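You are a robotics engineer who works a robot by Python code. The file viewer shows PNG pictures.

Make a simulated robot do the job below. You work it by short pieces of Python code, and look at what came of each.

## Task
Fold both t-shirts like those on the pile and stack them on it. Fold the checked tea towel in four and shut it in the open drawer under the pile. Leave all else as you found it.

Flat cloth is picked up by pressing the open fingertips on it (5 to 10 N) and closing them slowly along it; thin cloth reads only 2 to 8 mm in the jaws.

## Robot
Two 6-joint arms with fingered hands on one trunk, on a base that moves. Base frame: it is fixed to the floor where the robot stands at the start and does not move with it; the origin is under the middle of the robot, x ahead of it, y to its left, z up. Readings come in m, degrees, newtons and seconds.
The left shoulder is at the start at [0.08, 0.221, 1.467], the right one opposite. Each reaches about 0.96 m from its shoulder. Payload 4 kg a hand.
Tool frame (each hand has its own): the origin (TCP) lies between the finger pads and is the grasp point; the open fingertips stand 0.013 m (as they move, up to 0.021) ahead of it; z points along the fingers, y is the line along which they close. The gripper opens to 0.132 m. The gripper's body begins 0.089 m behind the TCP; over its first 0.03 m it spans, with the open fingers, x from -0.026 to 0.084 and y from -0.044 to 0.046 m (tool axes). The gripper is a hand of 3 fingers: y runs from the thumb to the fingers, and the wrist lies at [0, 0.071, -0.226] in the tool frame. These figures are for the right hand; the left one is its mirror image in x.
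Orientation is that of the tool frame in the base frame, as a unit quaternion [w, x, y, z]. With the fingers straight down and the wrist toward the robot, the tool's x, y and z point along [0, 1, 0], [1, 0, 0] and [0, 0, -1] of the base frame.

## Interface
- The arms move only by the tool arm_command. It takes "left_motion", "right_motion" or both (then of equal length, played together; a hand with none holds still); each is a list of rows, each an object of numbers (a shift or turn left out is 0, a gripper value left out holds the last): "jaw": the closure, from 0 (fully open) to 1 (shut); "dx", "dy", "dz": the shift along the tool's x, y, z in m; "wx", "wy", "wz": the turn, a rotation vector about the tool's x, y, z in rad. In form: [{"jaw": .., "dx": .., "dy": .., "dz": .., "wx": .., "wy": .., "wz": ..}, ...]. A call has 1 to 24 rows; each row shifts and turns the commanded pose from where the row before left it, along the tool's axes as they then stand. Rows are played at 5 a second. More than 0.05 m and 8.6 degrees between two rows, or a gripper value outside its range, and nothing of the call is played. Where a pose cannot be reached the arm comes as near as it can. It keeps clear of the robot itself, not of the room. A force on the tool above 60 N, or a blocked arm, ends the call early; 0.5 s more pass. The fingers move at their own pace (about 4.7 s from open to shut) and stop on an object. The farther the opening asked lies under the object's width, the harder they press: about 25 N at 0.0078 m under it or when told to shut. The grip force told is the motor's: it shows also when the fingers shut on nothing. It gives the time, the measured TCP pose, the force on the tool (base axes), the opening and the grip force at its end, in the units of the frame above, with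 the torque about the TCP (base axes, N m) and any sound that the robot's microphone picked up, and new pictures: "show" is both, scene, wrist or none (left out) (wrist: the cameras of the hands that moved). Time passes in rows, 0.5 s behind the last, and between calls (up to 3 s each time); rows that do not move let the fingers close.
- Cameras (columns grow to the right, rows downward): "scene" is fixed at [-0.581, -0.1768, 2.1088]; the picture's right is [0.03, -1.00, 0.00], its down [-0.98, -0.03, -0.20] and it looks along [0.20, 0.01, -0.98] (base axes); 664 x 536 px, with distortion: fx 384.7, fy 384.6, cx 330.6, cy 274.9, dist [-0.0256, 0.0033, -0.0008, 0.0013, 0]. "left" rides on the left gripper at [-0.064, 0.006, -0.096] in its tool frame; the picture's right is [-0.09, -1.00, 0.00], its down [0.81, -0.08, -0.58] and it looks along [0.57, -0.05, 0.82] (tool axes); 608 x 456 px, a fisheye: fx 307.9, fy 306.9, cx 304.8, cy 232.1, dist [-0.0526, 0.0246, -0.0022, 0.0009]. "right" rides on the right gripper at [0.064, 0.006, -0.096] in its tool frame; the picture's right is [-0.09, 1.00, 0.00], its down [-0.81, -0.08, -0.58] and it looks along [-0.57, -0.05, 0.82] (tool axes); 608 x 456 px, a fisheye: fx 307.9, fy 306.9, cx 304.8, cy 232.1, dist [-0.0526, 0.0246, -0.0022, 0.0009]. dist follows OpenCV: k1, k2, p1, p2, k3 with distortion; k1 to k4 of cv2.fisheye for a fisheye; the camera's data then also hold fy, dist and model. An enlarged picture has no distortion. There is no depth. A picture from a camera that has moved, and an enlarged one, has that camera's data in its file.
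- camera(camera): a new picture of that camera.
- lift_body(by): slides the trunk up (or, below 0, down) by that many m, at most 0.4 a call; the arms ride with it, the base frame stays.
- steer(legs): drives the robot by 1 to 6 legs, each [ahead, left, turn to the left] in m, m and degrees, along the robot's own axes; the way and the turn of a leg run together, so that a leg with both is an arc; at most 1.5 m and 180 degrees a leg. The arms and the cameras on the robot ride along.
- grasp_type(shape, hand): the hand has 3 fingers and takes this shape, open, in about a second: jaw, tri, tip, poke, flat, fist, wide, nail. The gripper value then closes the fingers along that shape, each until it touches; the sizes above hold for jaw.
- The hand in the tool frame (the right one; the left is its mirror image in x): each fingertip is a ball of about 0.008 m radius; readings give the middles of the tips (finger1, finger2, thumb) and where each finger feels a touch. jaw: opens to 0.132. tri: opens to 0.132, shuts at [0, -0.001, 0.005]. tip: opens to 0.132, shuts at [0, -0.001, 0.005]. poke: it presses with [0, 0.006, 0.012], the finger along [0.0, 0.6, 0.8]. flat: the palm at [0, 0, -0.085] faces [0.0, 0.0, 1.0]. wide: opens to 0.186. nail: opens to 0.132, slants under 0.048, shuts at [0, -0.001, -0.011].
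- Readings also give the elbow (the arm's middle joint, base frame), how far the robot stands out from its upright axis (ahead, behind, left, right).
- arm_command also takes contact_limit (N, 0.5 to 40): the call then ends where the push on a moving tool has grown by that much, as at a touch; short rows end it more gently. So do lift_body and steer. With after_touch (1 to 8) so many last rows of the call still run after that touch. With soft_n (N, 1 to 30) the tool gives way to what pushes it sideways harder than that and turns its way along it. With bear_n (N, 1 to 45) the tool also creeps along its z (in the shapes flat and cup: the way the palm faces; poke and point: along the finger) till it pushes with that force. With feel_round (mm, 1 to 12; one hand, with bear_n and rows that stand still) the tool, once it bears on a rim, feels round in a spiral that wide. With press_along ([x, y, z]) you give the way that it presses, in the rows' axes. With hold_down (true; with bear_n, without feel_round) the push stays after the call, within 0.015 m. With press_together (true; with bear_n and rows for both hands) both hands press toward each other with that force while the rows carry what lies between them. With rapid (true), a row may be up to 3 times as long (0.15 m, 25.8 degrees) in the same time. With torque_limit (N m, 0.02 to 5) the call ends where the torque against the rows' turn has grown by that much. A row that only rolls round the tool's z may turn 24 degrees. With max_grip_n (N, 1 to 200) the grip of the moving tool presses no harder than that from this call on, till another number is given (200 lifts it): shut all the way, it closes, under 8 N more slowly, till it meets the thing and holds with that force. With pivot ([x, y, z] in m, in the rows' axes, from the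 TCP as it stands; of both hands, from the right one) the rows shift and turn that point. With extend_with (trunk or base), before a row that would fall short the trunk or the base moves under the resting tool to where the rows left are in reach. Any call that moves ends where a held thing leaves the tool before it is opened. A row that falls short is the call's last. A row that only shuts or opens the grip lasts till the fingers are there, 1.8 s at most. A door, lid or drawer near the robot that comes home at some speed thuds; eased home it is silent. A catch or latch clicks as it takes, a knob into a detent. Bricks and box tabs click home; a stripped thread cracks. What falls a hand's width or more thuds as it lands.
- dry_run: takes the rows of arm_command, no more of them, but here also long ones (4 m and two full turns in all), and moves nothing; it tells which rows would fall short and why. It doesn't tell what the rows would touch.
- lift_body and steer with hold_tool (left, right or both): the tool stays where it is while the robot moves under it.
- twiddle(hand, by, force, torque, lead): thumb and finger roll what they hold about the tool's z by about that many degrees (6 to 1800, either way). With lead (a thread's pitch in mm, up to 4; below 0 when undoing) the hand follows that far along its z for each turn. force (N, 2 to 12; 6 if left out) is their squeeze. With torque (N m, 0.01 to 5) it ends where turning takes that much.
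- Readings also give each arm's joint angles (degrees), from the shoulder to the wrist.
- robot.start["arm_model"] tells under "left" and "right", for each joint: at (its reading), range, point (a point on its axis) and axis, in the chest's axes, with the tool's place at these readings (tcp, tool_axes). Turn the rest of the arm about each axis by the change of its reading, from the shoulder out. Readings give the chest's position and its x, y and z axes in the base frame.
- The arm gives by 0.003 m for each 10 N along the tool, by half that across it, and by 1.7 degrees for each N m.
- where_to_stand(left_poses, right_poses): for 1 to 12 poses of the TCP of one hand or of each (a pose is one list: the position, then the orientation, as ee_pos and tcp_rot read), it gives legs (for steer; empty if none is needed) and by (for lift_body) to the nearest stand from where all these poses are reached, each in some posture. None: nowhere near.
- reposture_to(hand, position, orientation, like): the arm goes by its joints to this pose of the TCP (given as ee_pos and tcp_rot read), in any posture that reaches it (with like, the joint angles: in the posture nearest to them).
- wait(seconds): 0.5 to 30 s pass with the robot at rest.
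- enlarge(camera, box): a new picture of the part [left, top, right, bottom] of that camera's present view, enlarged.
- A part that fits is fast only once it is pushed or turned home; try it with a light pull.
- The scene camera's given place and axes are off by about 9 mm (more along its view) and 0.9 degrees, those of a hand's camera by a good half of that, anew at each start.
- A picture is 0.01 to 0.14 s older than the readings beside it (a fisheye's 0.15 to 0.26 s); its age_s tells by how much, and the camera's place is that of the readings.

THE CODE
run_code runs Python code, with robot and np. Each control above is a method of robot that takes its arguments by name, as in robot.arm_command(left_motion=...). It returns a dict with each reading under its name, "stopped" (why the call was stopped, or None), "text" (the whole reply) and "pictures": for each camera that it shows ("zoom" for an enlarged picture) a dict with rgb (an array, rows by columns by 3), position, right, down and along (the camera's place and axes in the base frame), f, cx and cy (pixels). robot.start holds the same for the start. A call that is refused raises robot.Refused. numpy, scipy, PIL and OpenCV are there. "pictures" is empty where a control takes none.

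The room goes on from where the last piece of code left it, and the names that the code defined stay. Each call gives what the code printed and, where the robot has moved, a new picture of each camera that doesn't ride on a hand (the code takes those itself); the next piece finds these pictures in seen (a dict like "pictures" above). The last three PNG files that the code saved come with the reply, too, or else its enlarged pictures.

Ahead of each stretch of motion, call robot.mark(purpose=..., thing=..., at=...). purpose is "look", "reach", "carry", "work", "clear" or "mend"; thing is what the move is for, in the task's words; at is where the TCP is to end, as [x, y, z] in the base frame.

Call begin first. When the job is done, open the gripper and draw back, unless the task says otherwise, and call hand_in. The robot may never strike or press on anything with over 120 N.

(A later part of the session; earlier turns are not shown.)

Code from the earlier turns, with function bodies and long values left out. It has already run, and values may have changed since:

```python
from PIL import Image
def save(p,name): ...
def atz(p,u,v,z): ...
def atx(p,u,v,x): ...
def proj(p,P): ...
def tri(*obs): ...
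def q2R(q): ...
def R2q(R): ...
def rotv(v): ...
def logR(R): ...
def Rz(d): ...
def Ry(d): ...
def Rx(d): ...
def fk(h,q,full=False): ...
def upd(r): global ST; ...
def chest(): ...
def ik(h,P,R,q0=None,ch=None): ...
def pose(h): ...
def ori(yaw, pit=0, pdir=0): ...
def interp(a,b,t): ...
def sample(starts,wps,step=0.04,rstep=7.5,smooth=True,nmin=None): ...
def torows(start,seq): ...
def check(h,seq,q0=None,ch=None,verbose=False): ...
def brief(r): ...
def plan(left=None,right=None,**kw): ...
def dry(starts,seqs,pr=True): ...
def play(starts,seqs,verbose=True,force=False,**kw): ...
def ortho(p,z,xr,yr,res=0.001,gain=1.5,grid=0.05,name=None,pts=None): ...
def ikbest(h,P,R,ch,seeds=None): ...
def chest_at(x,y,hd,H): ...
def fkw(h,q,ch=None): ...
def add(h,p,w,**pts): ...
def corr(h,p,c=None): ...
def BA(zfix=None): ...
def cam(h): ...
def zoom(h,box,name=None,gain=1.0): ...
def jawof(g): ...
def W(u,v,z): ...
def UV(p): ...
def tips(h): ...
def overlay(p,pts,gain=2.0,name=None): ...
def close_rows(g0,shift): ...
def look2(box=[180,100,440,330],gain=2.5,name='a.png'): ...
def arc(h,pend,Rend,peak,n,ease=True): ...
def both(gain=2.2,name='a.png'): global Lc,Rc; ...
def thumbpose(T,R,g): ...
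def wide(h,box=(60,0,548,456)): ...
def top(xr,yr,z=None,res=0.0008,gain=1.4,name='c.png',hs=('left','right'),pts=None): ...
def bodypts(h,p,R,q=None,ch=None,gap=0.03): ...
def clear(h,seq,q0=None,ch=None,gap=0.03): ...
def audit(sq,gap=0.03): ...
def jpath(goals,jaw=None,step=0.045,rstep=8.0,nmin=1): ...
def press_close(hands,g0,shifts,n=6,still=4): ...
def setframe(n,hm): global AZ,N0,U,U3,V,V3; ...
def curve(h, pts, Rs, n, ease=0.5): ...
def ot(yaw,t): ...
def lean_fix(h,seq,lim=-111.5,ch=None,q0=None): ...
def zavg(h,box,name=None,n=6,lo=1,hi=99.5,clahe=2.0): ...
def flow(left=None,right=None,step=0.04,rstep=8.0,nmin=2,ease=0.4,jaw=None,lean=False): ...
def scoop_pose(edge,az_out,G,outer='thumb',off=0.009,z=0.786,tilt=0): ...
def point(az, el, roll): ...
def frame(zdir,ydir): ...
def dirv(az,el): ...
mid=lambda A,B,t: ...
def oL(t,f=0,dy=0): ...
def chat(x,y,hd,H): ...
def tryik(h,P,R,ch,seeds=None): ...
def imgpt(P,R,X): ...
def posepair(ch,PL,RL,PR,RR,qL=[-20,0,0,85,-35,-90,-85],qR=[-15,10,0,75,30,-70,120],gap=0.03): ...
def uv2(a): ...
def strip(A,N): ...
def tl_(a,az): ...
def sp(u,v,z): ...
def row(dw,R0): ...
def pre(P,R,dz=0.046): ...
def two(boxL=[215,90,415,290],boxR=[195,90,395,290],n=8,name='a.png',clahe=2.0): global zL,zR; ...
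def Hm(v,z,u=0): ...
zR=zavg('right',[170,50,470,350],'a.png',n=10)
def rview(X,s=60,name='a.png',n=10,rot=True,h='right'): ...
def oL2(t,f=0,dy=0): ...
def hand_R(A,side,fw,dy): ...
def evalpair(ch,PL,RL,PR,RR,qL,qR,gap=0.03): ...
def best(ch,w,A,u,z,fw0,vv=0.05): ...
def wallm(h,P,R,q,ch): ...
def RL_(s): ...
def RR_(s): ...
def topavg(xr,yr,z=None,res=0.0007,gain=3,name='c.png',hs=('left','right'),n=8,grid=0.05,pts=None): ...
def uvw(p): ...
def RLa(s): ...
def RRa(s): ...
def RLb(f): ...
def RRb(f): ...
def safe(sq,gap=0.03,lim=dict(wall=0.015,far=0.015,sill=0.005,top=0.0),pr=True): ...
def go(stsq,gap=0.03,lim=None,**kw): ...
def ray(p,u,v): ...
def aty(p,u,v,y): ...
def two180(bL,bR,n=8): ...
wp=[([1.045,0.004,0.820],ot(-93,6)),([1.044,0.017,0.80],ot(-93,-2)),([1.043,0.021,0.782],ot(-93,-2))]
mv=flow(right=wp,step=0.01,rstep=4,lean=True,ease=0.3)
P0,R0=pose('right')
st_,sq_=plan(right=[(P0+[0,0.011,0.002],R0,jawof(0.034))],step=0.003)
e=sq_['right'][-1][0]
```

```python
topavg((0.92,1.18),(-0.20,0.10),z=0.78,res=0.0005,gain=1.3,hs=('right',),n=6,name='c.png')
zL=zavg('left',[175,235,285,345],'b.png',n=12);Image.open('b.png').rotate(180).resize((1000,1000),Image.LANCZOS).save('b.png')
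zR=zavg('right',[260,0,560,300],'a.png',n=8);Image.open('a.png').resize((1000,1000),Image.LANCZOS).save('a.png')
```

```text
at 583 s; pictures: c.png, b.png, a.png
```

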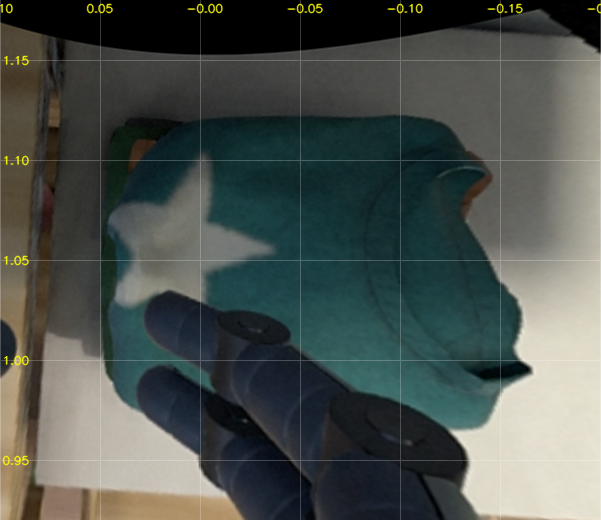

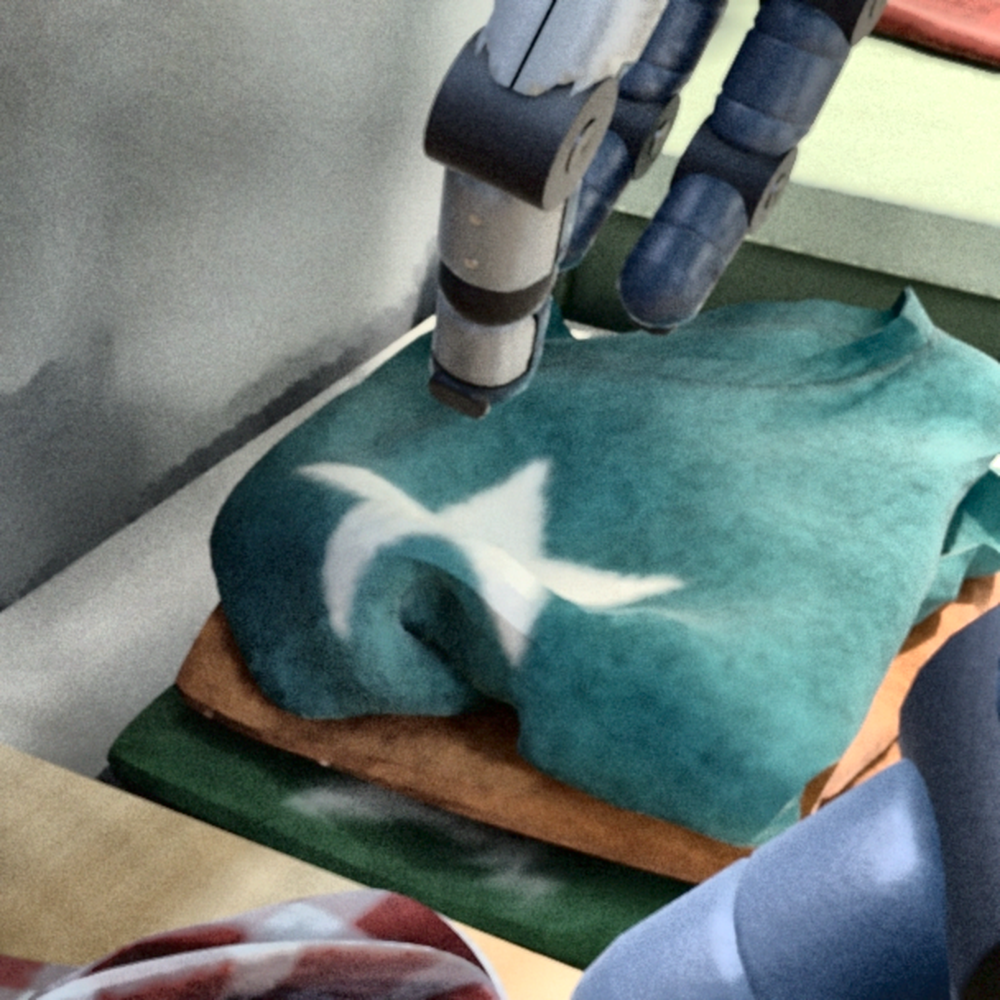

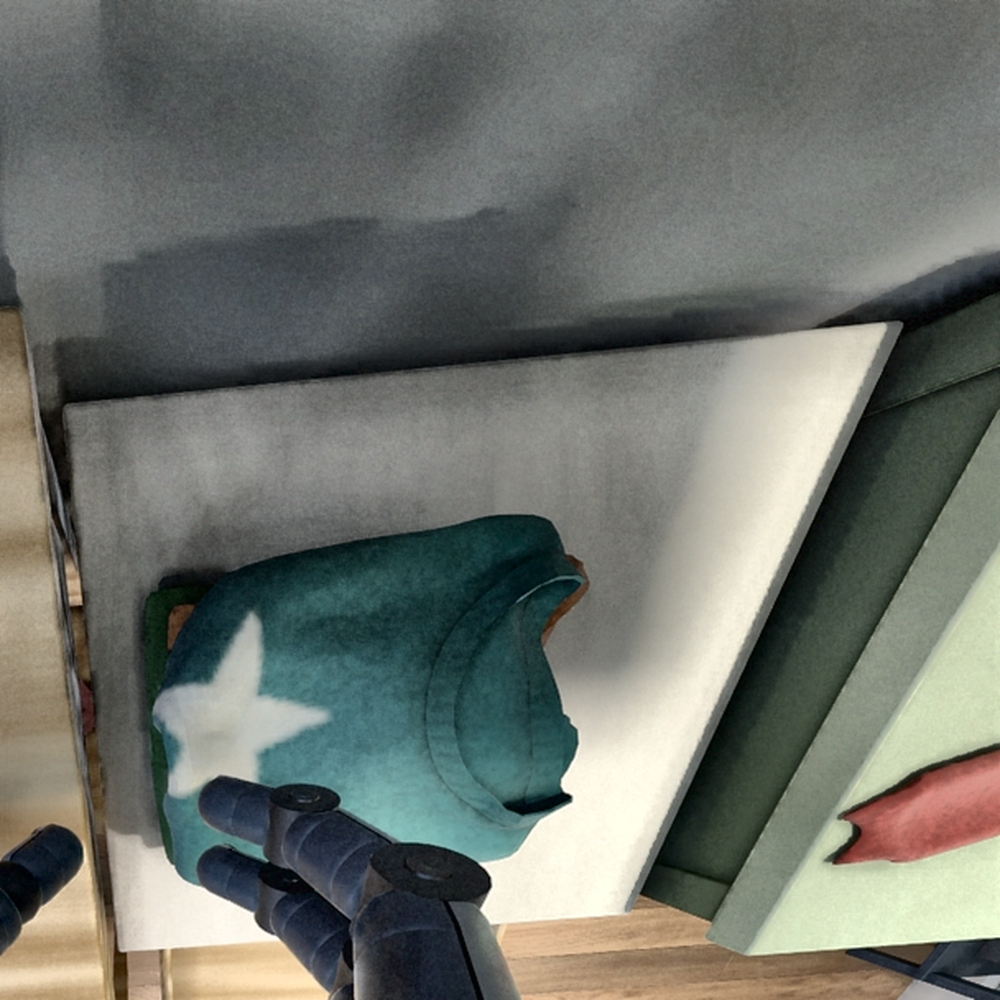

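```python
Lp=lambda x,y:(zL,607-x*0.608,607-y*0.608)
Rp=lambda x,y:(zR,x*0.608,y*0.608)
for n_,l,r_ in [('farArm',(298,468),(252,612)),('farLeg',(343,640),(157,705)),('nearLeg',(514,662),(172,795)),('head',(548,460),(332,717)),('collarNear',(907,288),(570,797)),('orangeCorner',(178,685),(170,608)),('greenCorner',(108,760),(148,595)),('notch',(432,512),(262,690)),('collarFar',(552,298),(578,578))]:
    X,e=tri(Lp(*l),Rp(*r_));print(n_,X.round(3),e)
for uv in [(300,716),(265,695),(440,714),(520,750),(765,845)]:
    print(uv,atz(*Lp(*uv),0.755).round(3))
for uv in [(210,545),(240,485),(245,660)]:
    print(uv,[aty(*Lp(*uv),y).round(3) for y in (0.02,0.0,-0.02)])
for uv in [(170,655),(195,605),(230,572),(300,550),(500,516)]:
    print(uv,atz(*Rp(*uv),0.785).round(3))
```

```text
farArm [1.1   0.003 0.798] [0.0012, 0.0012]
farLeg [1.07  0.043 0.783] [0.0021, 0.0021]
nearLeg [1.031 0.042 0.79 ] [0.0007, 0.0007]
head [ 1.055 -0.032  0.798] [0.0012, 0.0012]
collarNear [ 1.007 -0.13   0.814] [0.0021, 0.0021]
orangeCorner [1.112 0.029 0.752] [0.0018, 0.0018]
greenCorner [1.123 0.037 0.732] [0.0011, 0.0011]
notch [ 1.07  -0.003  0.793] [0.0015, 0.0015]
collarFar [ 1.091 -0.129  0.794] [0.0028, 0.0028]
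(300, 716) [1.079 0.03  0.755]
(265, 695) [1.09  0.026 0.755]
(440, 714) [1.054 0.012 0.755]
(520, 750) [1.034 0.017 0.755]
(765, 845) [0.978 0.024 0.755]
(210, 545) [array([1.11 , 0.02 , 0.784]), array([1.119, 0.   , 0.773]), array([ 1.127, -0.02 ,  0.761])]
(240, 485) [array([1.104, 0.02 , 0.8  ]), array([1.113, 0.   , 0.789]), array([ 1.121, -0.02 ,  0.779])]
(245, 660) [array([1.098, 0.02 , 0.758]), array([1.107, 0.   , 0.746]), array([ 1.115, -0.02 ,  0.734])]
(170, 655) [1.091 0.035 0.785]
(195, 605) [1.108 0.023 0.785]
(230, 572) [1.118 0.008 0.785]
(300, 550) [ 1.121 -0.021  0.785]
(500, 516) [ 1.121 -0.099  0.785]
at 583 s; pictures: none, as the robot has not moved
```

```python
Rt=tl_(18,0)@ot(-93,36);G=0.06;tt=np.array([0,-0.038,0.004])
T=lambda p,R=None:(np.array(p)-(Rt if R is None else R)@tt,Rt if R is None else R)
mv=flow(right=[T([1.045,0.072,0.815]),T([1.045,0.058,0.783]),T([1.046,0.036,0.7695]),T([1.049,0.018,0.768])],step=0.018,rstep=6,jaw={'right':G})
print(check('right',mv[1]['right']));print(safe(mv[1],G))
for p in ([1.049,0.018,0.768],[1.135,0.04,0.785]):
    P,R=T(p);print(P,[ (P+R@np.array(t)).round(3) for t in ([0.012,0.038,0.005],[-0.012,0.038,0.005],[0,-0.062,-0.045])],tryik('right',P,R,chest()))
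```

```text
(0.0, np.float64(4.5), array([ 14.,  21.,   0.,  68.,  10., -73.,  72.]), array([   9.,   18.,    0.,   68.,    8., -102.,   72.]), array([ 20.,  26.,   0.,  82.,  39., -73.,  80.]))
right 15 {'wall': 0.633, 'far': 0.105, 'sill': 0.069, 'top': 0.02, 'ik': 0.0} [ 14.  21.   0.  68.  10. -73.  72.]
between 0.17
True
[ 1.0397 -0.0104  0.7919] [array([ 1.044, -0.045,  0.812]), array([ 1.021, -0.043,  0.805]), array([1.044, 0.066, 0.793])] [[14, 21, 0, 68, 10, -73, 72]]
[1.1257 0.0116 0.8089] [array([ 1.13 , -0.023,  0.829]), array([ 1.107, -0.021,  0.822]), array([1.13 , 0.088, 0.81 ])] [[10, 37, 0, 45, 9, -65, 76]]
at 583 s; pictures: none, as the robot has not moved
```

```python
G=0.078;tt=np.array([0,-0.047,0.004])
robot.mark(purpose='mend',thing='tucked corner of the teal t-shirt',at=[1.04,-0.017,0.797])
mv=flow(right=[T([1.045,0.075,0.818]),T([1.045,0.058,0.783]),T([1.046,0.036,0.7695]),T([1.049,0.018,0.768])],step=0.018,rstep=6,jaw={'right':G})
r=go(mv,G);print(tips('right'),r.get('right_touch'))
two180([175,235,285,345],[130,30,470,370])
```

```text
right 15 {'wall': 0.635, 'far': 0.106, 'sill': 0.069, 'top': 0.023, 'ik': 0.0} [ 15.  21.   0.  69.  10. -74.  72.]
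between 0.173
t=586.2 stopped=None
 left p=[0.9592, 0.3982, 0.9604] F=[-0.9, -0.1, 0.2] gap=0.0691 gf=0.1 q=[-32.3, 11.5, 0.0, 110.4, -30.7, -88.4, -118.4]
 right p=[1.0378, -0.0175, 0.7965] F=[-0.2, 0.8, 0.6] gap=0.0778 gf=0.0 q=[15.2, 20.7, 0.0, 69.3, 10.2, -74.0, 71.6]
[[ 1.0407 -0.0593  0.8217]
 [ 1.0168 -0.0571  0.8149]
 [ 1.0486  0.0188  0.7679]] None
at 589 s; pictures: scene, a.png
```

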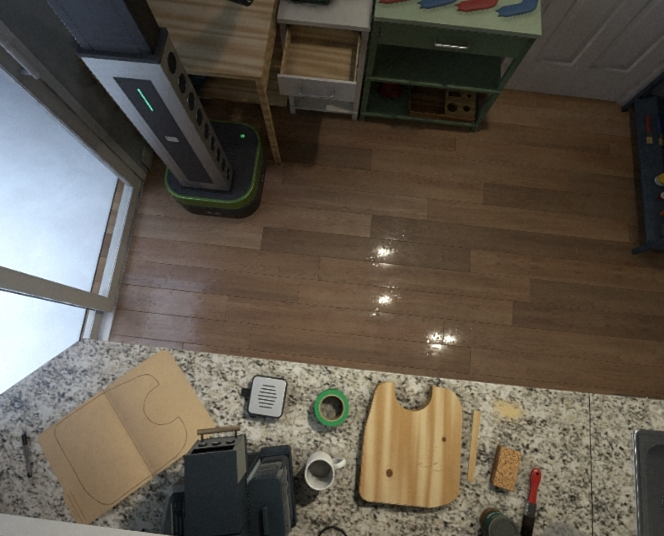

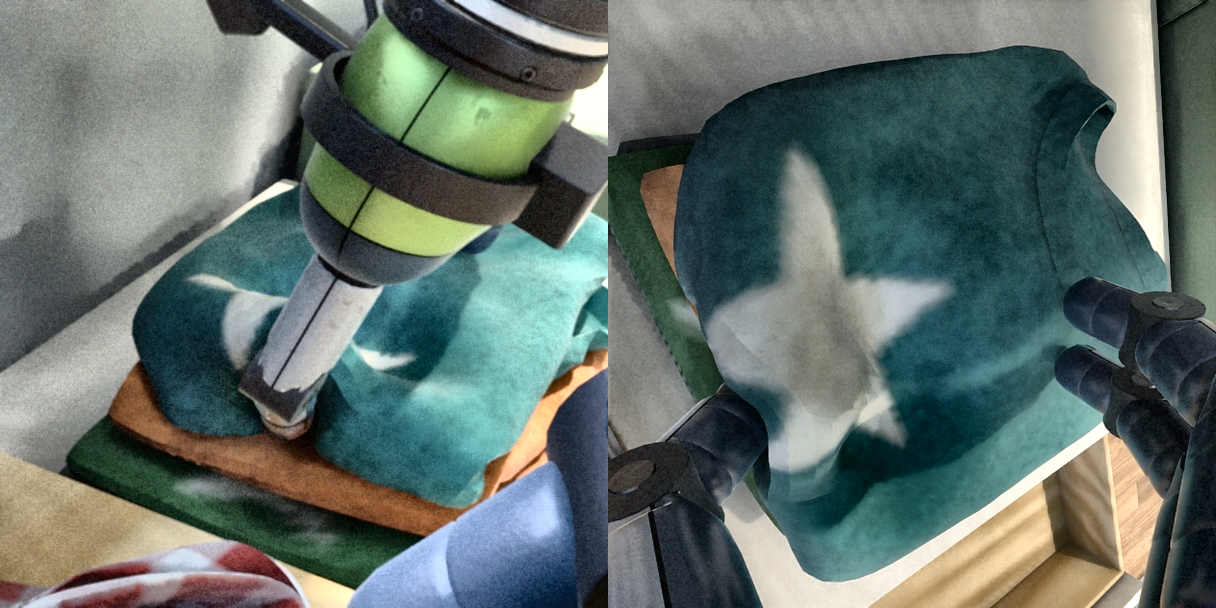

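```python
robot.mark(purpose='mend',thing='tucked corner of the teal t-shirt',at=[1.09,-0.01,0.805])
mv=flow(right=[T([1.068,0.018,0.767]),T([1.086,0.020,0.770]),T([1.10,0.024,0.775])],step=0.009,rstep=6)
r=go(mv,G);print(tips('right'),r.get('right_touch'))
two180([175,235,285,345],[130,30,470,370])
```

```text
right 8 {'wall': 0.656, 'far': 0.056, 'sill': 0.065, 'top': 0.099, 'ik': 0.0} [ 13.  30.   0.  56.  10. -70.  73.]
between 0.191
t=591.1 stopped=None
 left p=[0.9593, 0.3982, 0.9603] F=[-0.9, -0.1, 0.1] gap=0.0691 gf=0.1 q=[-32.3, 11.5, 0.0, 110.4, -30.7, -88.4, -118.4]
 right p=[1.0885, -0.012, 0.804] F=[-1.0, -1.2, -0.2] gap=0.0784 gf=0.1 q=[12.9, 29.4, 0.0, 56.9, 9.6, -70.0, 73.4]
[[ 1.0914 -0.0538  0.8292]
 [ 1.0675 -0.0516  0.8224]
 [ 1.0994  0.0242  0.7754]] None
at 594 s; pictures: scene, a.png
```

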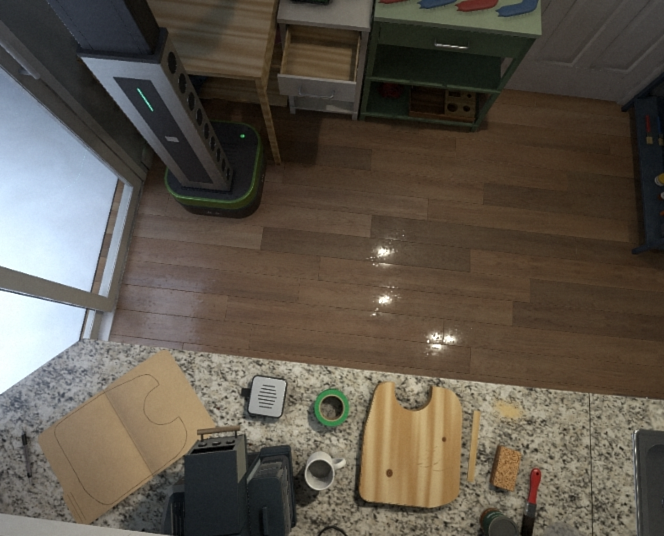

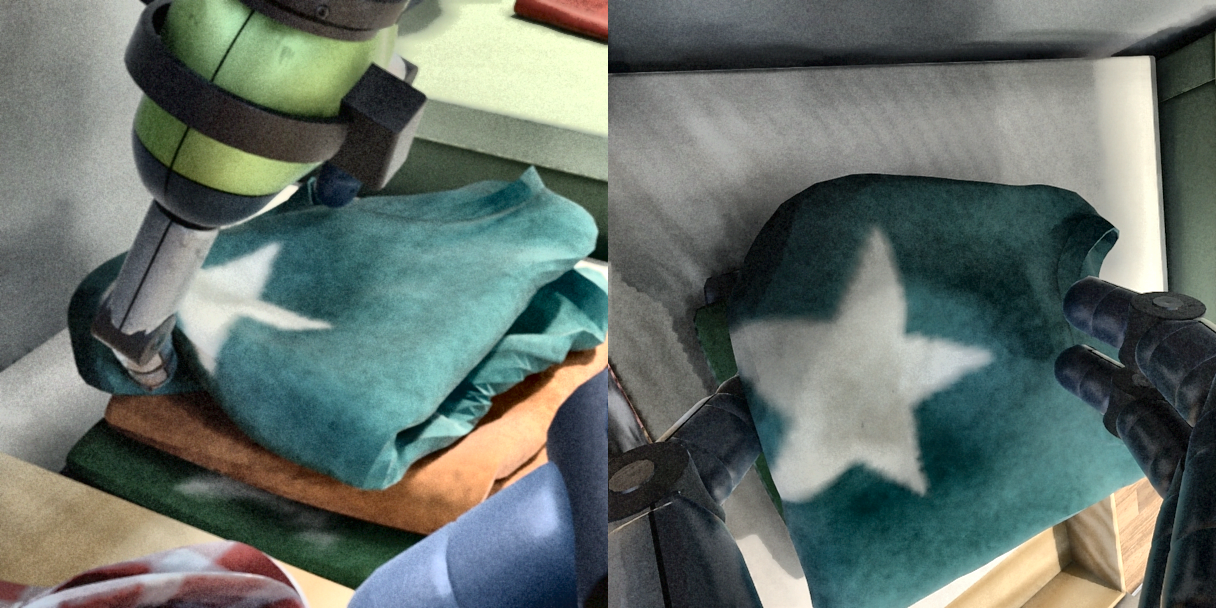

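```python
robot.mark(purpose='mend',thing='tucked corner of the teal t-shirt',at=[1.04,-0.015,0.794])
mv=flow(right=[T([1.094,0.024,0.765]),T([1.075,0.023,0.764]),T([1.055,0.022,0.765])],step=0.009,rstep=6)
r=go(mv,G);print(tips('right'),r.get('right_touch'))
two180([175,235,285,345],[130,30,470,370])
```

```text
right 8 {'wall': 0.655, 'far': 0.058, 'sill': 0.088, 'top': 0.097, 'ik': 0.0} [ 15.  22.   0.  67.  10. -73.  72.]
between 0.192
t=596.0 stopped=None
 left p=[0.9592, 0.3982, 0.9604] F=[-1.1, -0.1, 0.3] gap=0.0691 gf=0.1 q=[-32.3, 11.5, 0.0, 110.4, -30.7, -88.4, -118.4]
 right p=[1.0443, -0.0139, 0.7945] F=[0.2, -0.7, 0.3] gap=0.0784 gf=0.0 q=[14.6, 21.6, 0.0, 67.6, 10.0, -73.0, 72.2]
[[ 1.0472 -0.0557  0.8197]
 [ 1.0233 -0.0535  0.8129]
 [ 1.0562  0.0236  0.7647]] None
at 599 s; pictures: scene, a.png
```

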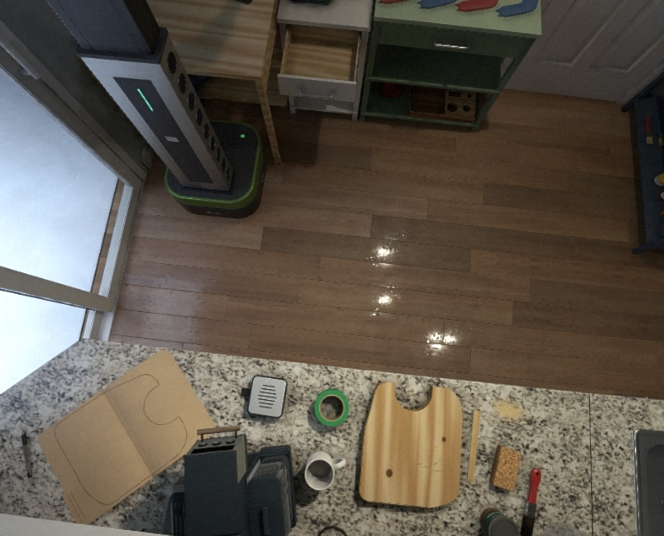

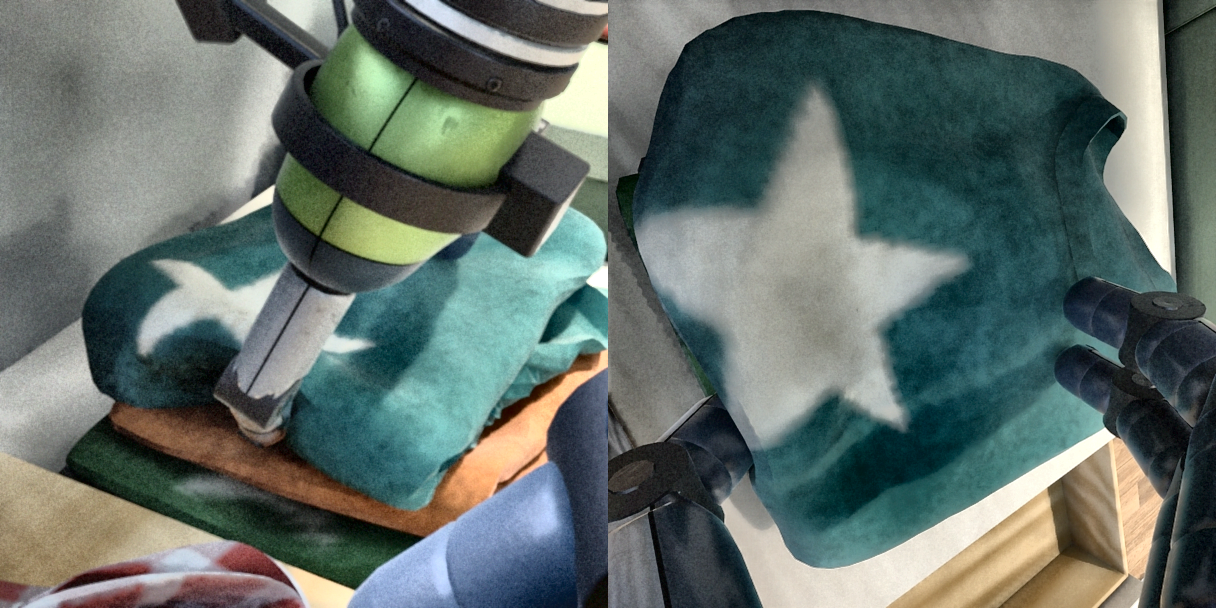

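```python
mv=flow(right=[T([1.033,0.023,0.765])],step=0.008,rstep=6)
r=go(mv,G)
robot.mark(purpose='clear',thing='folded teal t-shirt',at=[1.02,0.06,0.89])
mv=flow(right=[T([1.035,0.05,0.773]),T([1.035,0.072,0.80]),([1.025,0.07,0.885],tl_(16,0)@ot(-93,14))],step=0.016,rstep=6)
r=go(mv,G)
two180([175,235,285,345],[230,40,540,350])
topavg((0.92,1.18),(-0.20,0.10),z=0.79,res=0.0005,gain=1.3,hs=('right',),n=6,name='c.png')
```

```text
right 4 {'wall': 0.651, 'far': 0.105, 'sill': 0.136, 'top': 0.097, 'ik': 0.0} [ 15.  18.   0.  72.  10. -75.  72.]
between 0.208
t=603.5 stopped=None
 left p=[0.9592, 0.3982, 0.9604] F=[-1.0, 0.0, 0.2] gap=0.0691 gf=0.1 q=[-32.3, 11.5, 0.0, 110.4, -30.7, -88.4, -118.4]
 right p=[1.0211, -0.012, 0.7933] F=[0.1, -0.4, 0.4] gap=0.0778 gf=0.1 q=[15.2, 18.0, 0.0, 72.8, 9.9, -75.1, 72.4]
right 14 {'wall': 0.635, 'far': 0.122, 'sill': 0.087, 'top': 0.021, 'ik': 0.0} [ 16.  20.   0.  87.  31. -99.  76.]
between 0.174
t=607.0 stopped=None
 left p=[0.9593, 0.3982, 0.9603] F=[-1.1, -0.2, 0.1] gap=0.0691 gf=0.1 q=[-32.3, 11.5, 0.0, 110.4, -30.7, -88.4, -118.4]
 right p=[1.0254, 0.0703, 0.885] F=[-1.5, -1.2, -0.5] gap=0.0778 gf=0.1 q=[15.9, 19.5, 0.0, 88.0, 30.6, -98.9, 76.3]
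at 607 s; pictures: scene, a.png, c.png
```

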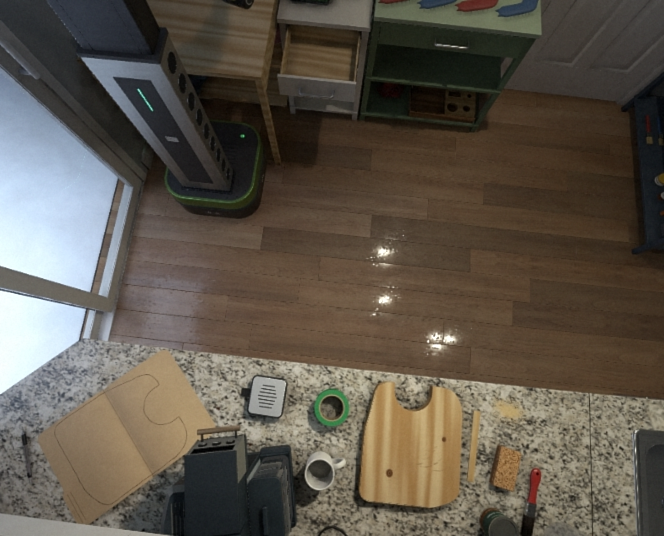

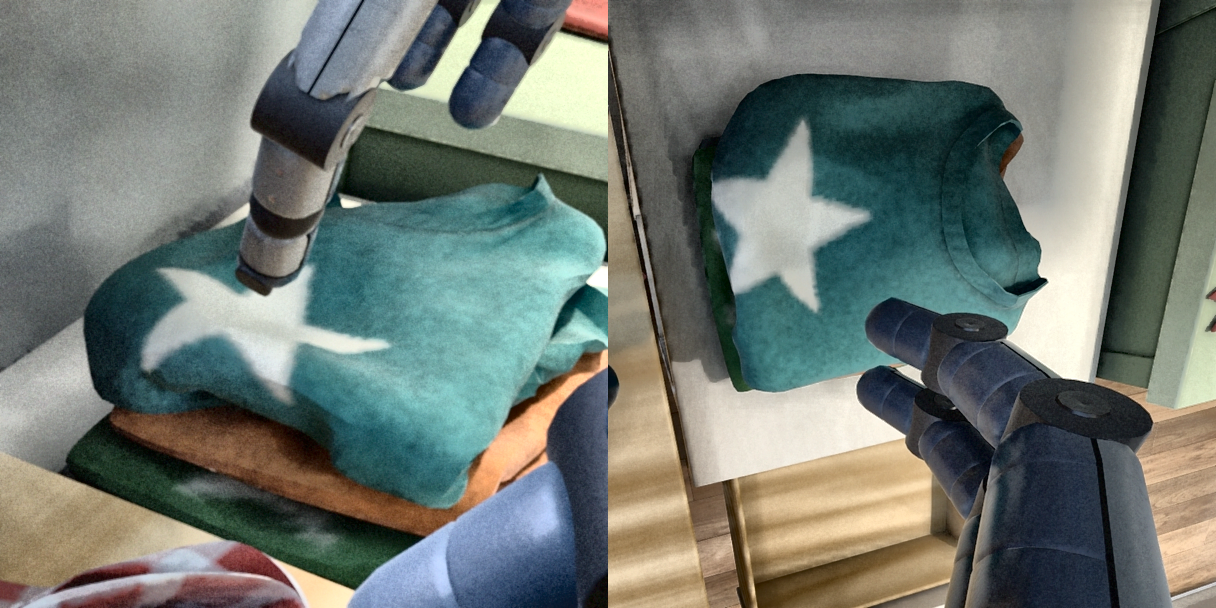

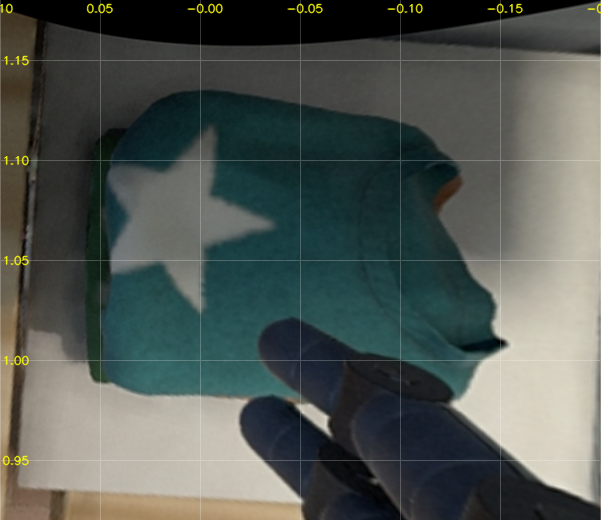

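```python
Lq=lambda x,y:(zL,607-x,607-y)
Rq=lambda x,y:(zR,x-608,y)
for n_,l,r_ in [('farArm',(156,267),(805,118)),('nearArm',(390,346),(818,313)),('farLeg',(143,368),(713,183)),('nearLeg',(290,402),(734,293)),('head',(312,264),(872,216)),('collarNear',(541,174),(1047,279)),('collarFar',(337,195),(1020,122)),('nearCorner',(452,506),(752,390))]:
    X,e=tri(Lq(*l),Rq(*r_));print(n_,X.round(3),e)
for uv in [(112,408),(425,534),(495,490)]: print('orange',atz(*Lq(*uv),0.748).round(3))
```

```text
farArm [ 1.113 -0.003  0.799] [0.0014, 0.0014]
nearArm [ 1.022 -0.     0.794] [0.0012, 0.0012]
farLeg [1.095 0.042 0.784] [0.0025, 0.0025]
nearLeg [1.041 0.043 0.787] [0.0023, 0.0023]
head [ 1.065 -0.033  0.801] [0.0018, 0.0018]
collarNear [ 1.012 -0.13   0.813] [0.0031, 0.0031]
collarFar [ 1.094 -0.137  0.785] [0.0048, 0.0048]
nearCorner [0.98  0.04  0.767] [0.0005, 0.0005]
orange [1.115 0.016 0.748]
orange [0.988 0.032 0.748]
orange [ 0.976 -0.008  0.748]
at 607 s; pictures: none, as the robot has not moved
```

```python
Rp_=tl_(14,0)@ot(-93,0)
robot.mark(purpose='work',thing='teal t-shirt on the pile',at=[1.06,-0.04,0.775])
mv=flow(right=[([1.05,-0.02,0.855],tl_(16,0)@ot(-93,6)),([1.062,-0.04,0.815],Rp_),([1.063,-0.04,0.790],Rp_)],step=0.022,rstep=6)
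print(check('right',mv[1]['right']))
r=go(mv,G)
P0,R0=pose('right')
r=upd(robot.arm_command(right_motion=[row([0,0,-0.004],R0)]*6,contact_limit=3));brief(r);print(tips('right'))
two180([175,235,285,345],[130,30,470,370])
```

```text
(0.0016, np.float64(16.1), array([ 29.,  53.,   0.,  12.,  42., -80.,  42.]), array([ 18.,  21.,   0.,  12.,  32., -99.,  42.]), array([ 29.,  53.,   0.,  85.,  42., -80.,  74.]))
right 9 {'wall': 0.664, 'far': 0.078, 'sill': 0.058, 'top': 0.134, 'ik': 0.002} [ 29.  53.   0.  12.  42. -80.  42.]
between 0.225
Traceback (most recent call last):
  File "code259", line 5, in <module>
    r=go(mv,G)
  File "code226", line 20, in go
    if not (safe(sq,gap) if lim is None else safe(sq,gap,lim)): raise RuntimeError('margins too small')
                                                                ^^^^^^^^^^^^^^^^^^^^^^^^^^^^^^^^^^^^^^^
RuntimeError: margins too small
at 607 s; pictures: none, as the robot has not moved
```

```python
Rp_=tl_(32,0)@ot(-93,0)
robot.mark(purpose='work',thing='teal t-shirt on the pile',at=[1.06,-0.04,0.775])
mv=flow(right=[([1.05,-0.02,0.855],tl_(26,0)@ot(-93,6)),([1.062,-0.04,0.815],Rp_),([1.063,-0.04,0.790],Rp_)],step=0.022,rstep=6)
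print(check('right',mv[1]['right']),tryik('right',[1.063,-0.04,0.765],Rp_,chest()))
r=go(mv,G)
P0,R0=pose('right')
r=upd(robot.arm_command(right_motion=[row([0,0,-0.004],R0)]*6,contact_limit=3));brief(r);print(tips('right'))
two180([175,235,285,345],[130,30,470,370])
```

```text
(0.0, np.float64(7.8), array([ 33.,  34.,   0.,  43.,  51., -83.,  35.]), array([ 18.,  21.,   0.,  43.,  32., -98.,  35.]), array([ 33.,  34.,   0.,  86.,  51., -83.,  73.])) [[33, 37, 0, 32, 52, -79, 29], [33, 37, 0, 32, -128, 79, -151]]
right 9 {'wall': 0.663, 'far': 0.114, 'sill': 0.082, 'top': 0.134, 'ik': 0.0} [ 33.  34.   0.  43.  51. -83.  35.]
between 0.226
t=609.4 stopped=None
 left p=[0.9591, 0.3982, 0.9604] F=[-0.9, -0.1, 0.3] gap=0.0691 gf=0.0 q=[-32.2, 11.4, 0.0, 110.4, -30.7, -88.4, -118.4]
 right p=[1.0621, -0.0408, 0.7898] F=[-1.3, -2.8, 0.3] gap=0.0775 gf=0.0 q=[32.8, 33.0, 0.0, 44.2, 51.0, -83.8, 35.7]
t=610.9 stopped=stopped in row 4 (right hand): the force on the tool changed by as much as was asked; the commanded pose now lies on the row's line, as far along as the tool got
 left p=[0.9592, 0.3981, 0.9603] F=[-0.9, -0.2, 0.2] gap=0.0691 gf=0.0 q=[-32.2, 11.5, 0.0, 110.4, -30.7, -88.4, -118.4]
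 right p=[1.0623, -0.0412, 0.7823] F=[-1.9, -2.4, 1.3] gap=0.0781 gf=0.0 q=[32.8, 34.0, 0.0, 41.3, 51.1, -82.6, 34.2]
[[ 1.0737 -0.0888  0.7828]
 [ 1.0522 -0.0882  0.7704]
 [ 1.0664  0.0073  0.7798]]
at 613 s; pictures: scene, a.png
```

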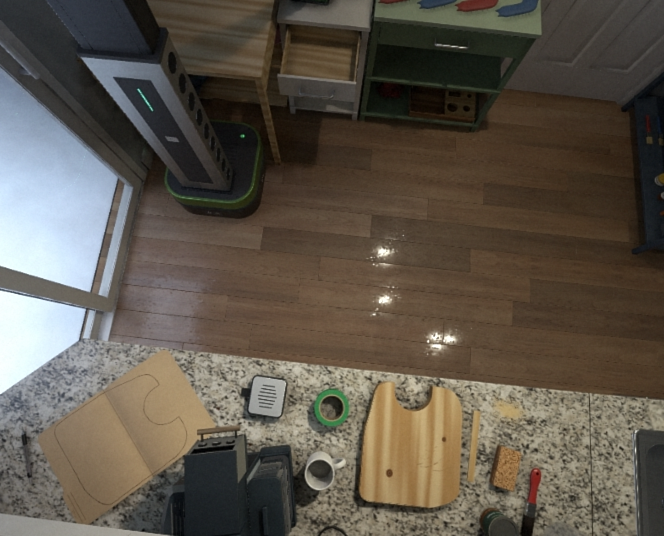

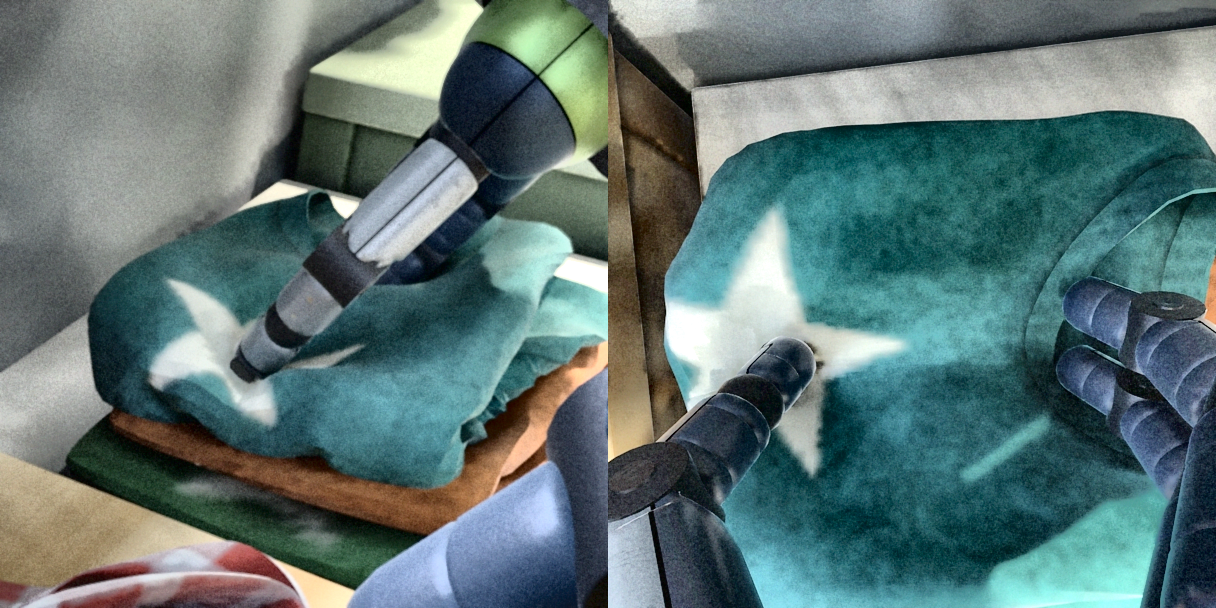

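```python
P0,R0=pose('right')
R1=tl_(30,0)@ot(-93,6)
mv=flow(right=[(P0+[-0.004,0,-0.0015],R1),(P0+[-0.018,0,-0.0015],R1)],step=0.005,rstep=3)
r=go(mv,G)
robot.mark(purpose='clear',thing='teal t-shirt on the pile',at=[1.02,0.07,0.90])
mv=flow(right=[(P0+[-0.02,0.003,0.035],R1),([1.025,0.07,0.895],tl_(16,0)@ot(-93,14))],step=0.025,rstep=6)
r=go(mv,G)
two180([175,235,285,345],[230,40,540,350])
topavg((0.92,1.18),(-0.20,0.10),z=0.79,res=0.0005,gain=1.3,hs=('right',),n=6,name='c.png')
```

```text
right 8 {'wall': 0.72, 'far': 0.114, 'sill': 0.156, 'top': 0.23, 'ik': 0.0} [ 32.  27.   0.  53.  46. -82.  41.]
between 0.257
t=617.8 stopped=None
 left p=[0.9592, 0.3982, 0.9604] F=[-1.1, -0.2, 0.1] gap=0.0691 gf=0.1 q=[-32.2, 11.5, 0.0, 110.4, -30.7, -88.4, -118.4]
 right p=[1.0446, -0.0399, 0.7807] F=[0.0, -2.9, 0.8] gap=0.0564 gf=0.3 q=[31.6, 26.8, 0.0, 54.5, 45.9, -81.9, 40.2]
right 9 {'wall': 0.656, 'far': 0.126, 'sill': 0.078, 'top': 0.138, 'ik': 0.0} [  16.   20.    0.   89.   31. -100.   77.]
between 0.22
t=620.4 stopped=None
 left p=[0.9592, 0.3983, 0.9605] F=[-1.1, 0.0, 0.2] gap=0.0691 gf=0.1 q=[-32.3, 11.5, 0.0, 110.4, -30.7, -88.4, -118.4]
 right p=[1.0254, 0.0693, 0.8956] F=[-0.9, -1.3, -0.8] gap=0.0772 gf=0.0 q=[16.0, 19.9, 0.0, 89.2, 30.8, -100.1, 77.7]
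at 620 s; pictures: scene, a.png, c.png
```

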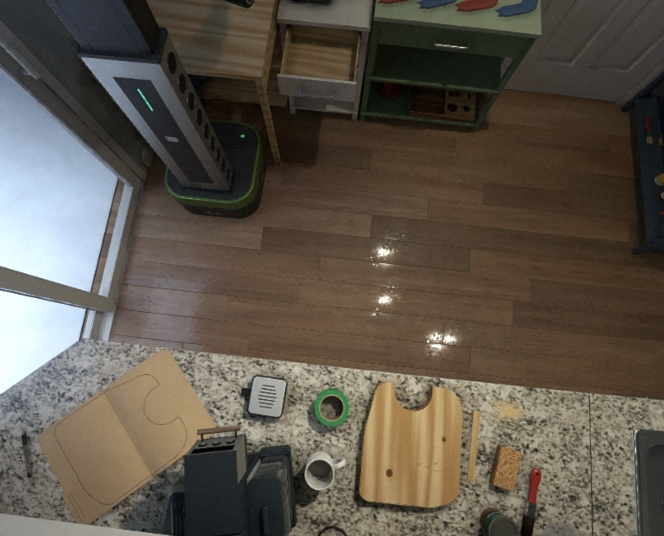

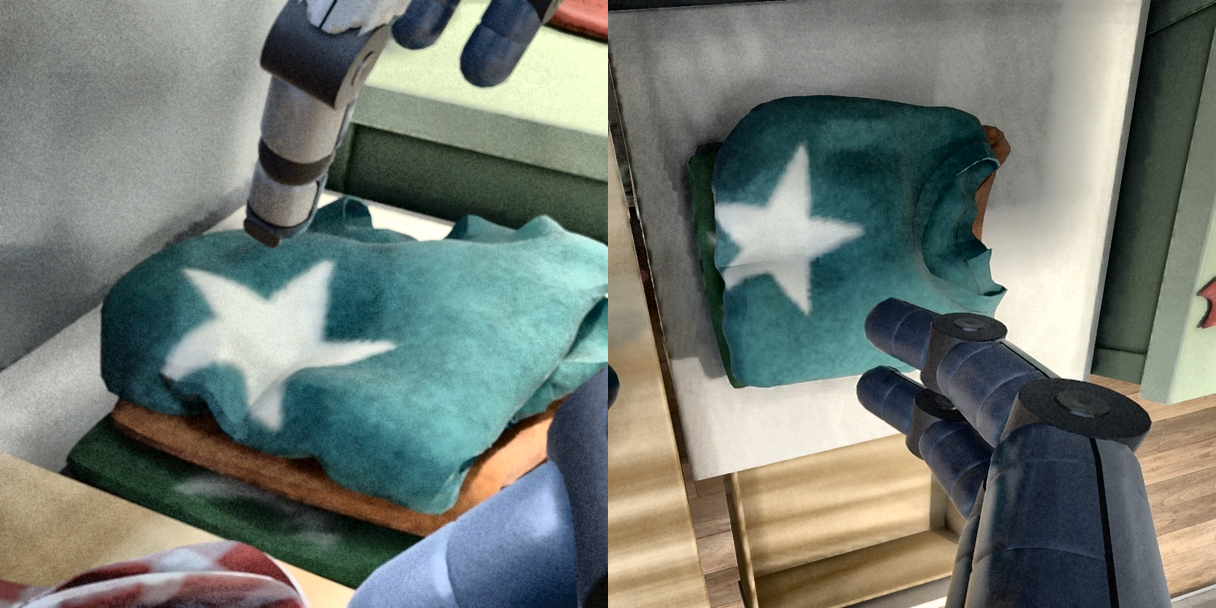

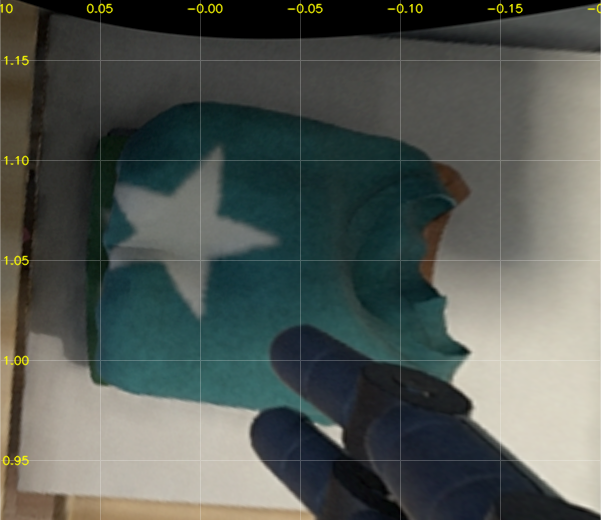

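```python
for n_,l,r_ in [('farArm',(181,268),(805,143)),('nearArm',(398,343),(808,314)),('head',(332,260),(863,231))]:
    X,e=tri(Lq(*l),Rq(*r_));print(n_,X.round(3),e)
tL=zavg('left',[205,105,405,305],'a.png',n=12);Image.open('a.png').rotate(180).resize((1000,1000),Image.LANCZOS).save('a.png')
tR=zavg('right',[20,60,300,340],'b.png',n=12);Image.open('b.png').resize((1000,1000),Image.LANCZOS).save('b.png')
topavg((0.93,1.27),(0.06,0.40),z=0.785,res=0.00055,gain=1.8,n=6,name='c.png')
```

```text
farArm [ 1.105 -0.008  0.799] [0.0011, 0.0011]
nearArm [1.02  0.002 0.797] [0.0019, 0.0019]
head [ 1.057 -0.032  0.805] [0.0018, 0.0018]
at 620 s; pictures: a.png, b.png, c.png
```

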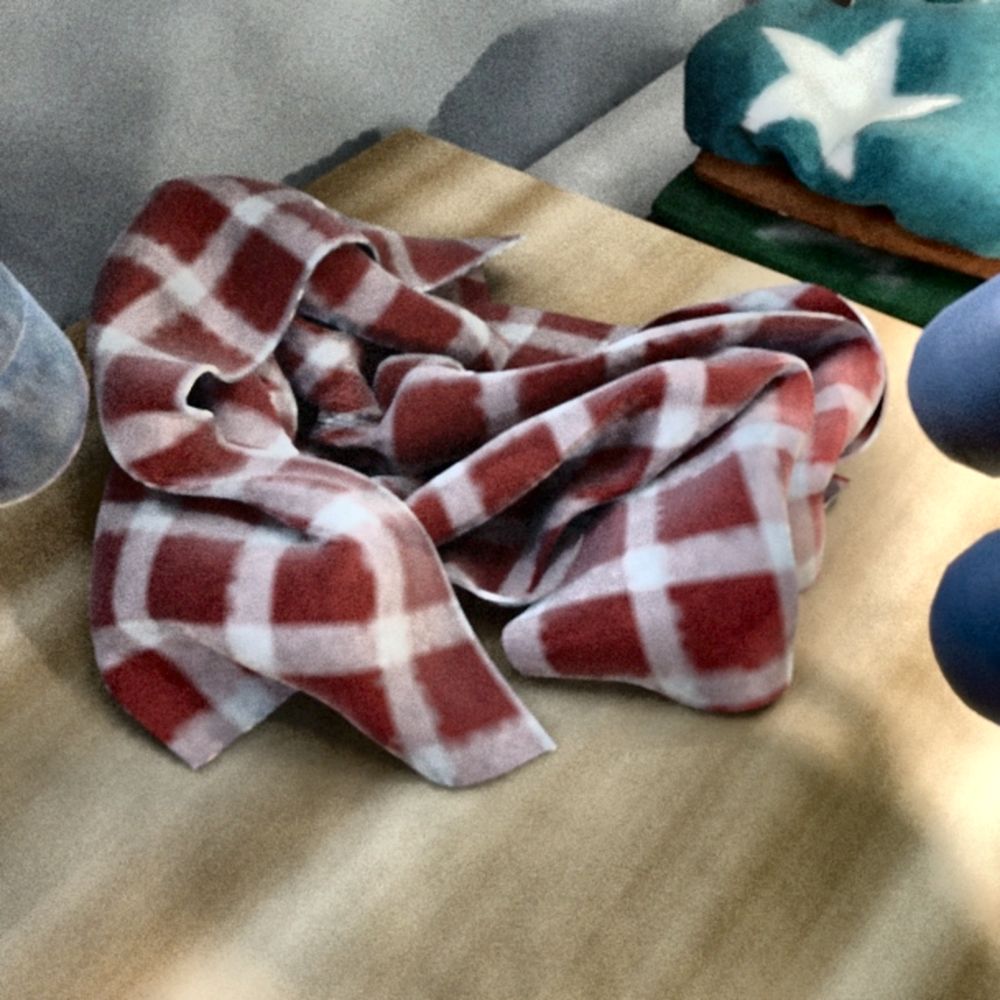

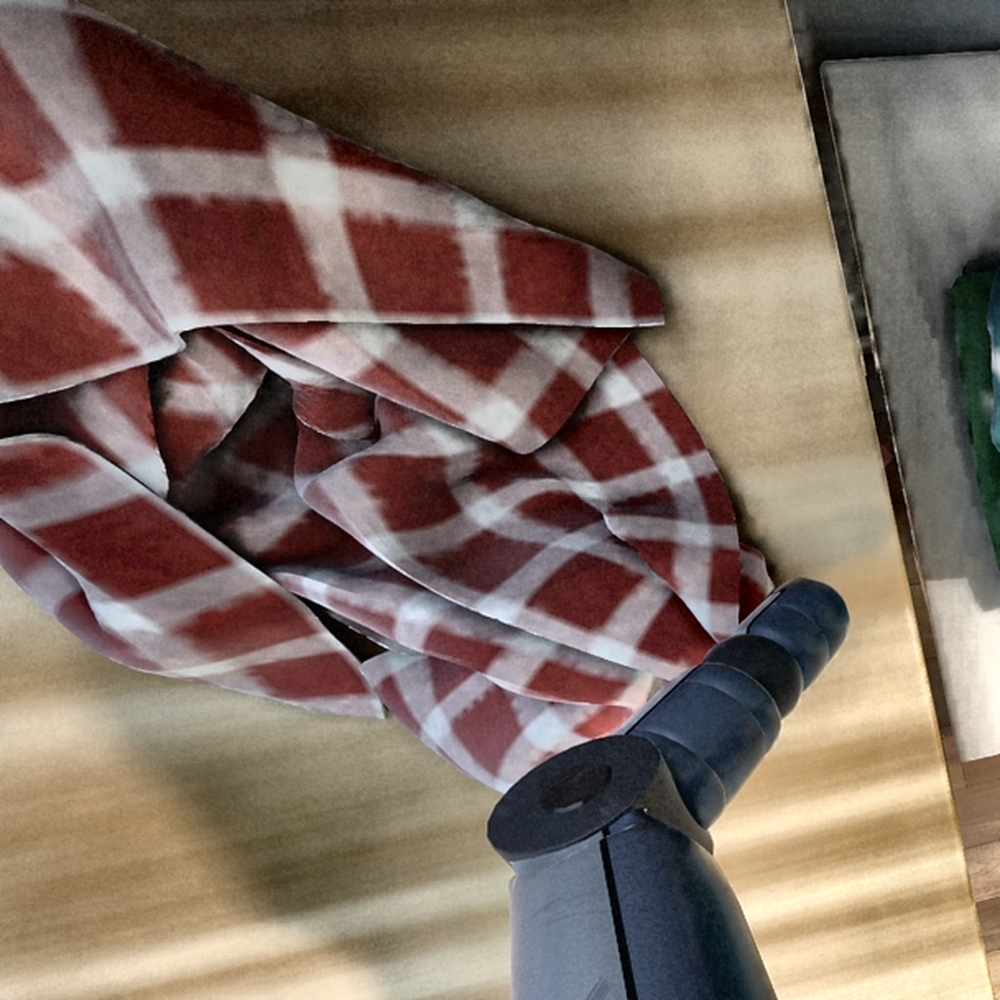

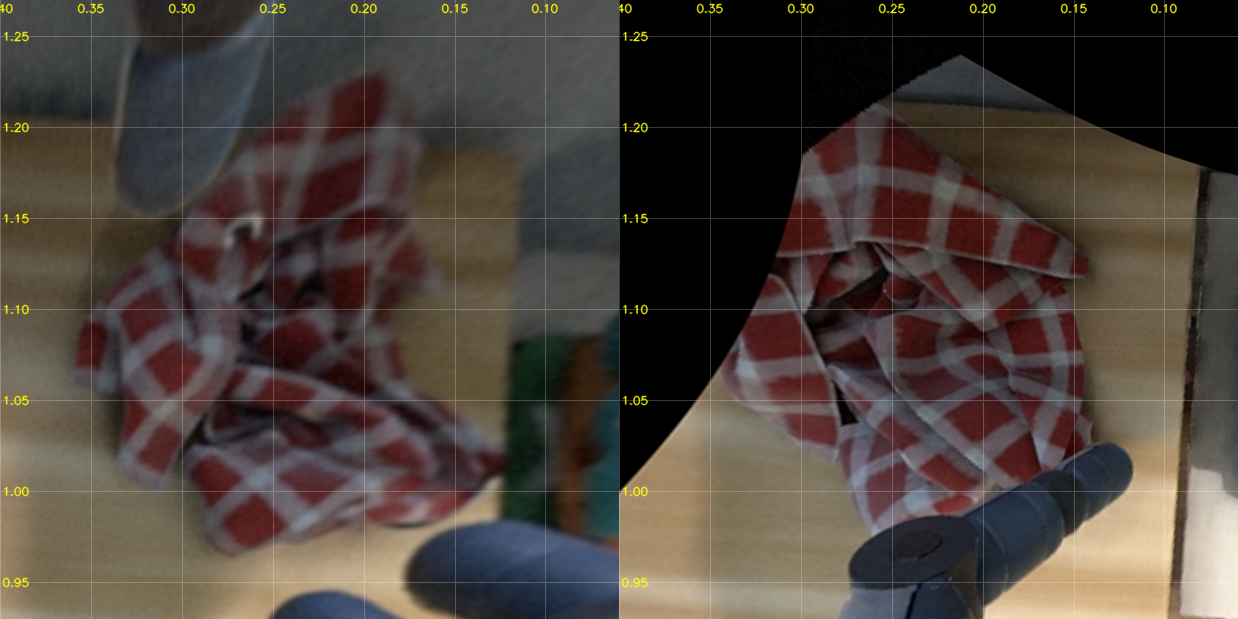

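```python
def big(h,box,name,rot=False,n=16,size=1100,clahe=2.0):
    z=zavg(h,box,name,n=n,clahe=clahe);im=Image.open(name)
    if rot: im=im.rotate(180)
    im.resize((size,int(size*im.size[1]/im.size[0])),Image.LANCZOS).save(name);return z
t1=big('left',[285,135,395,245],'a.png',True)
t2=big('left',[290,180,400,290],'b.png',True)
t3=big('right',[0,50,200,250],'c.png')
```

```text
at 620 s; pictures: a.png, b.png, c.png
```

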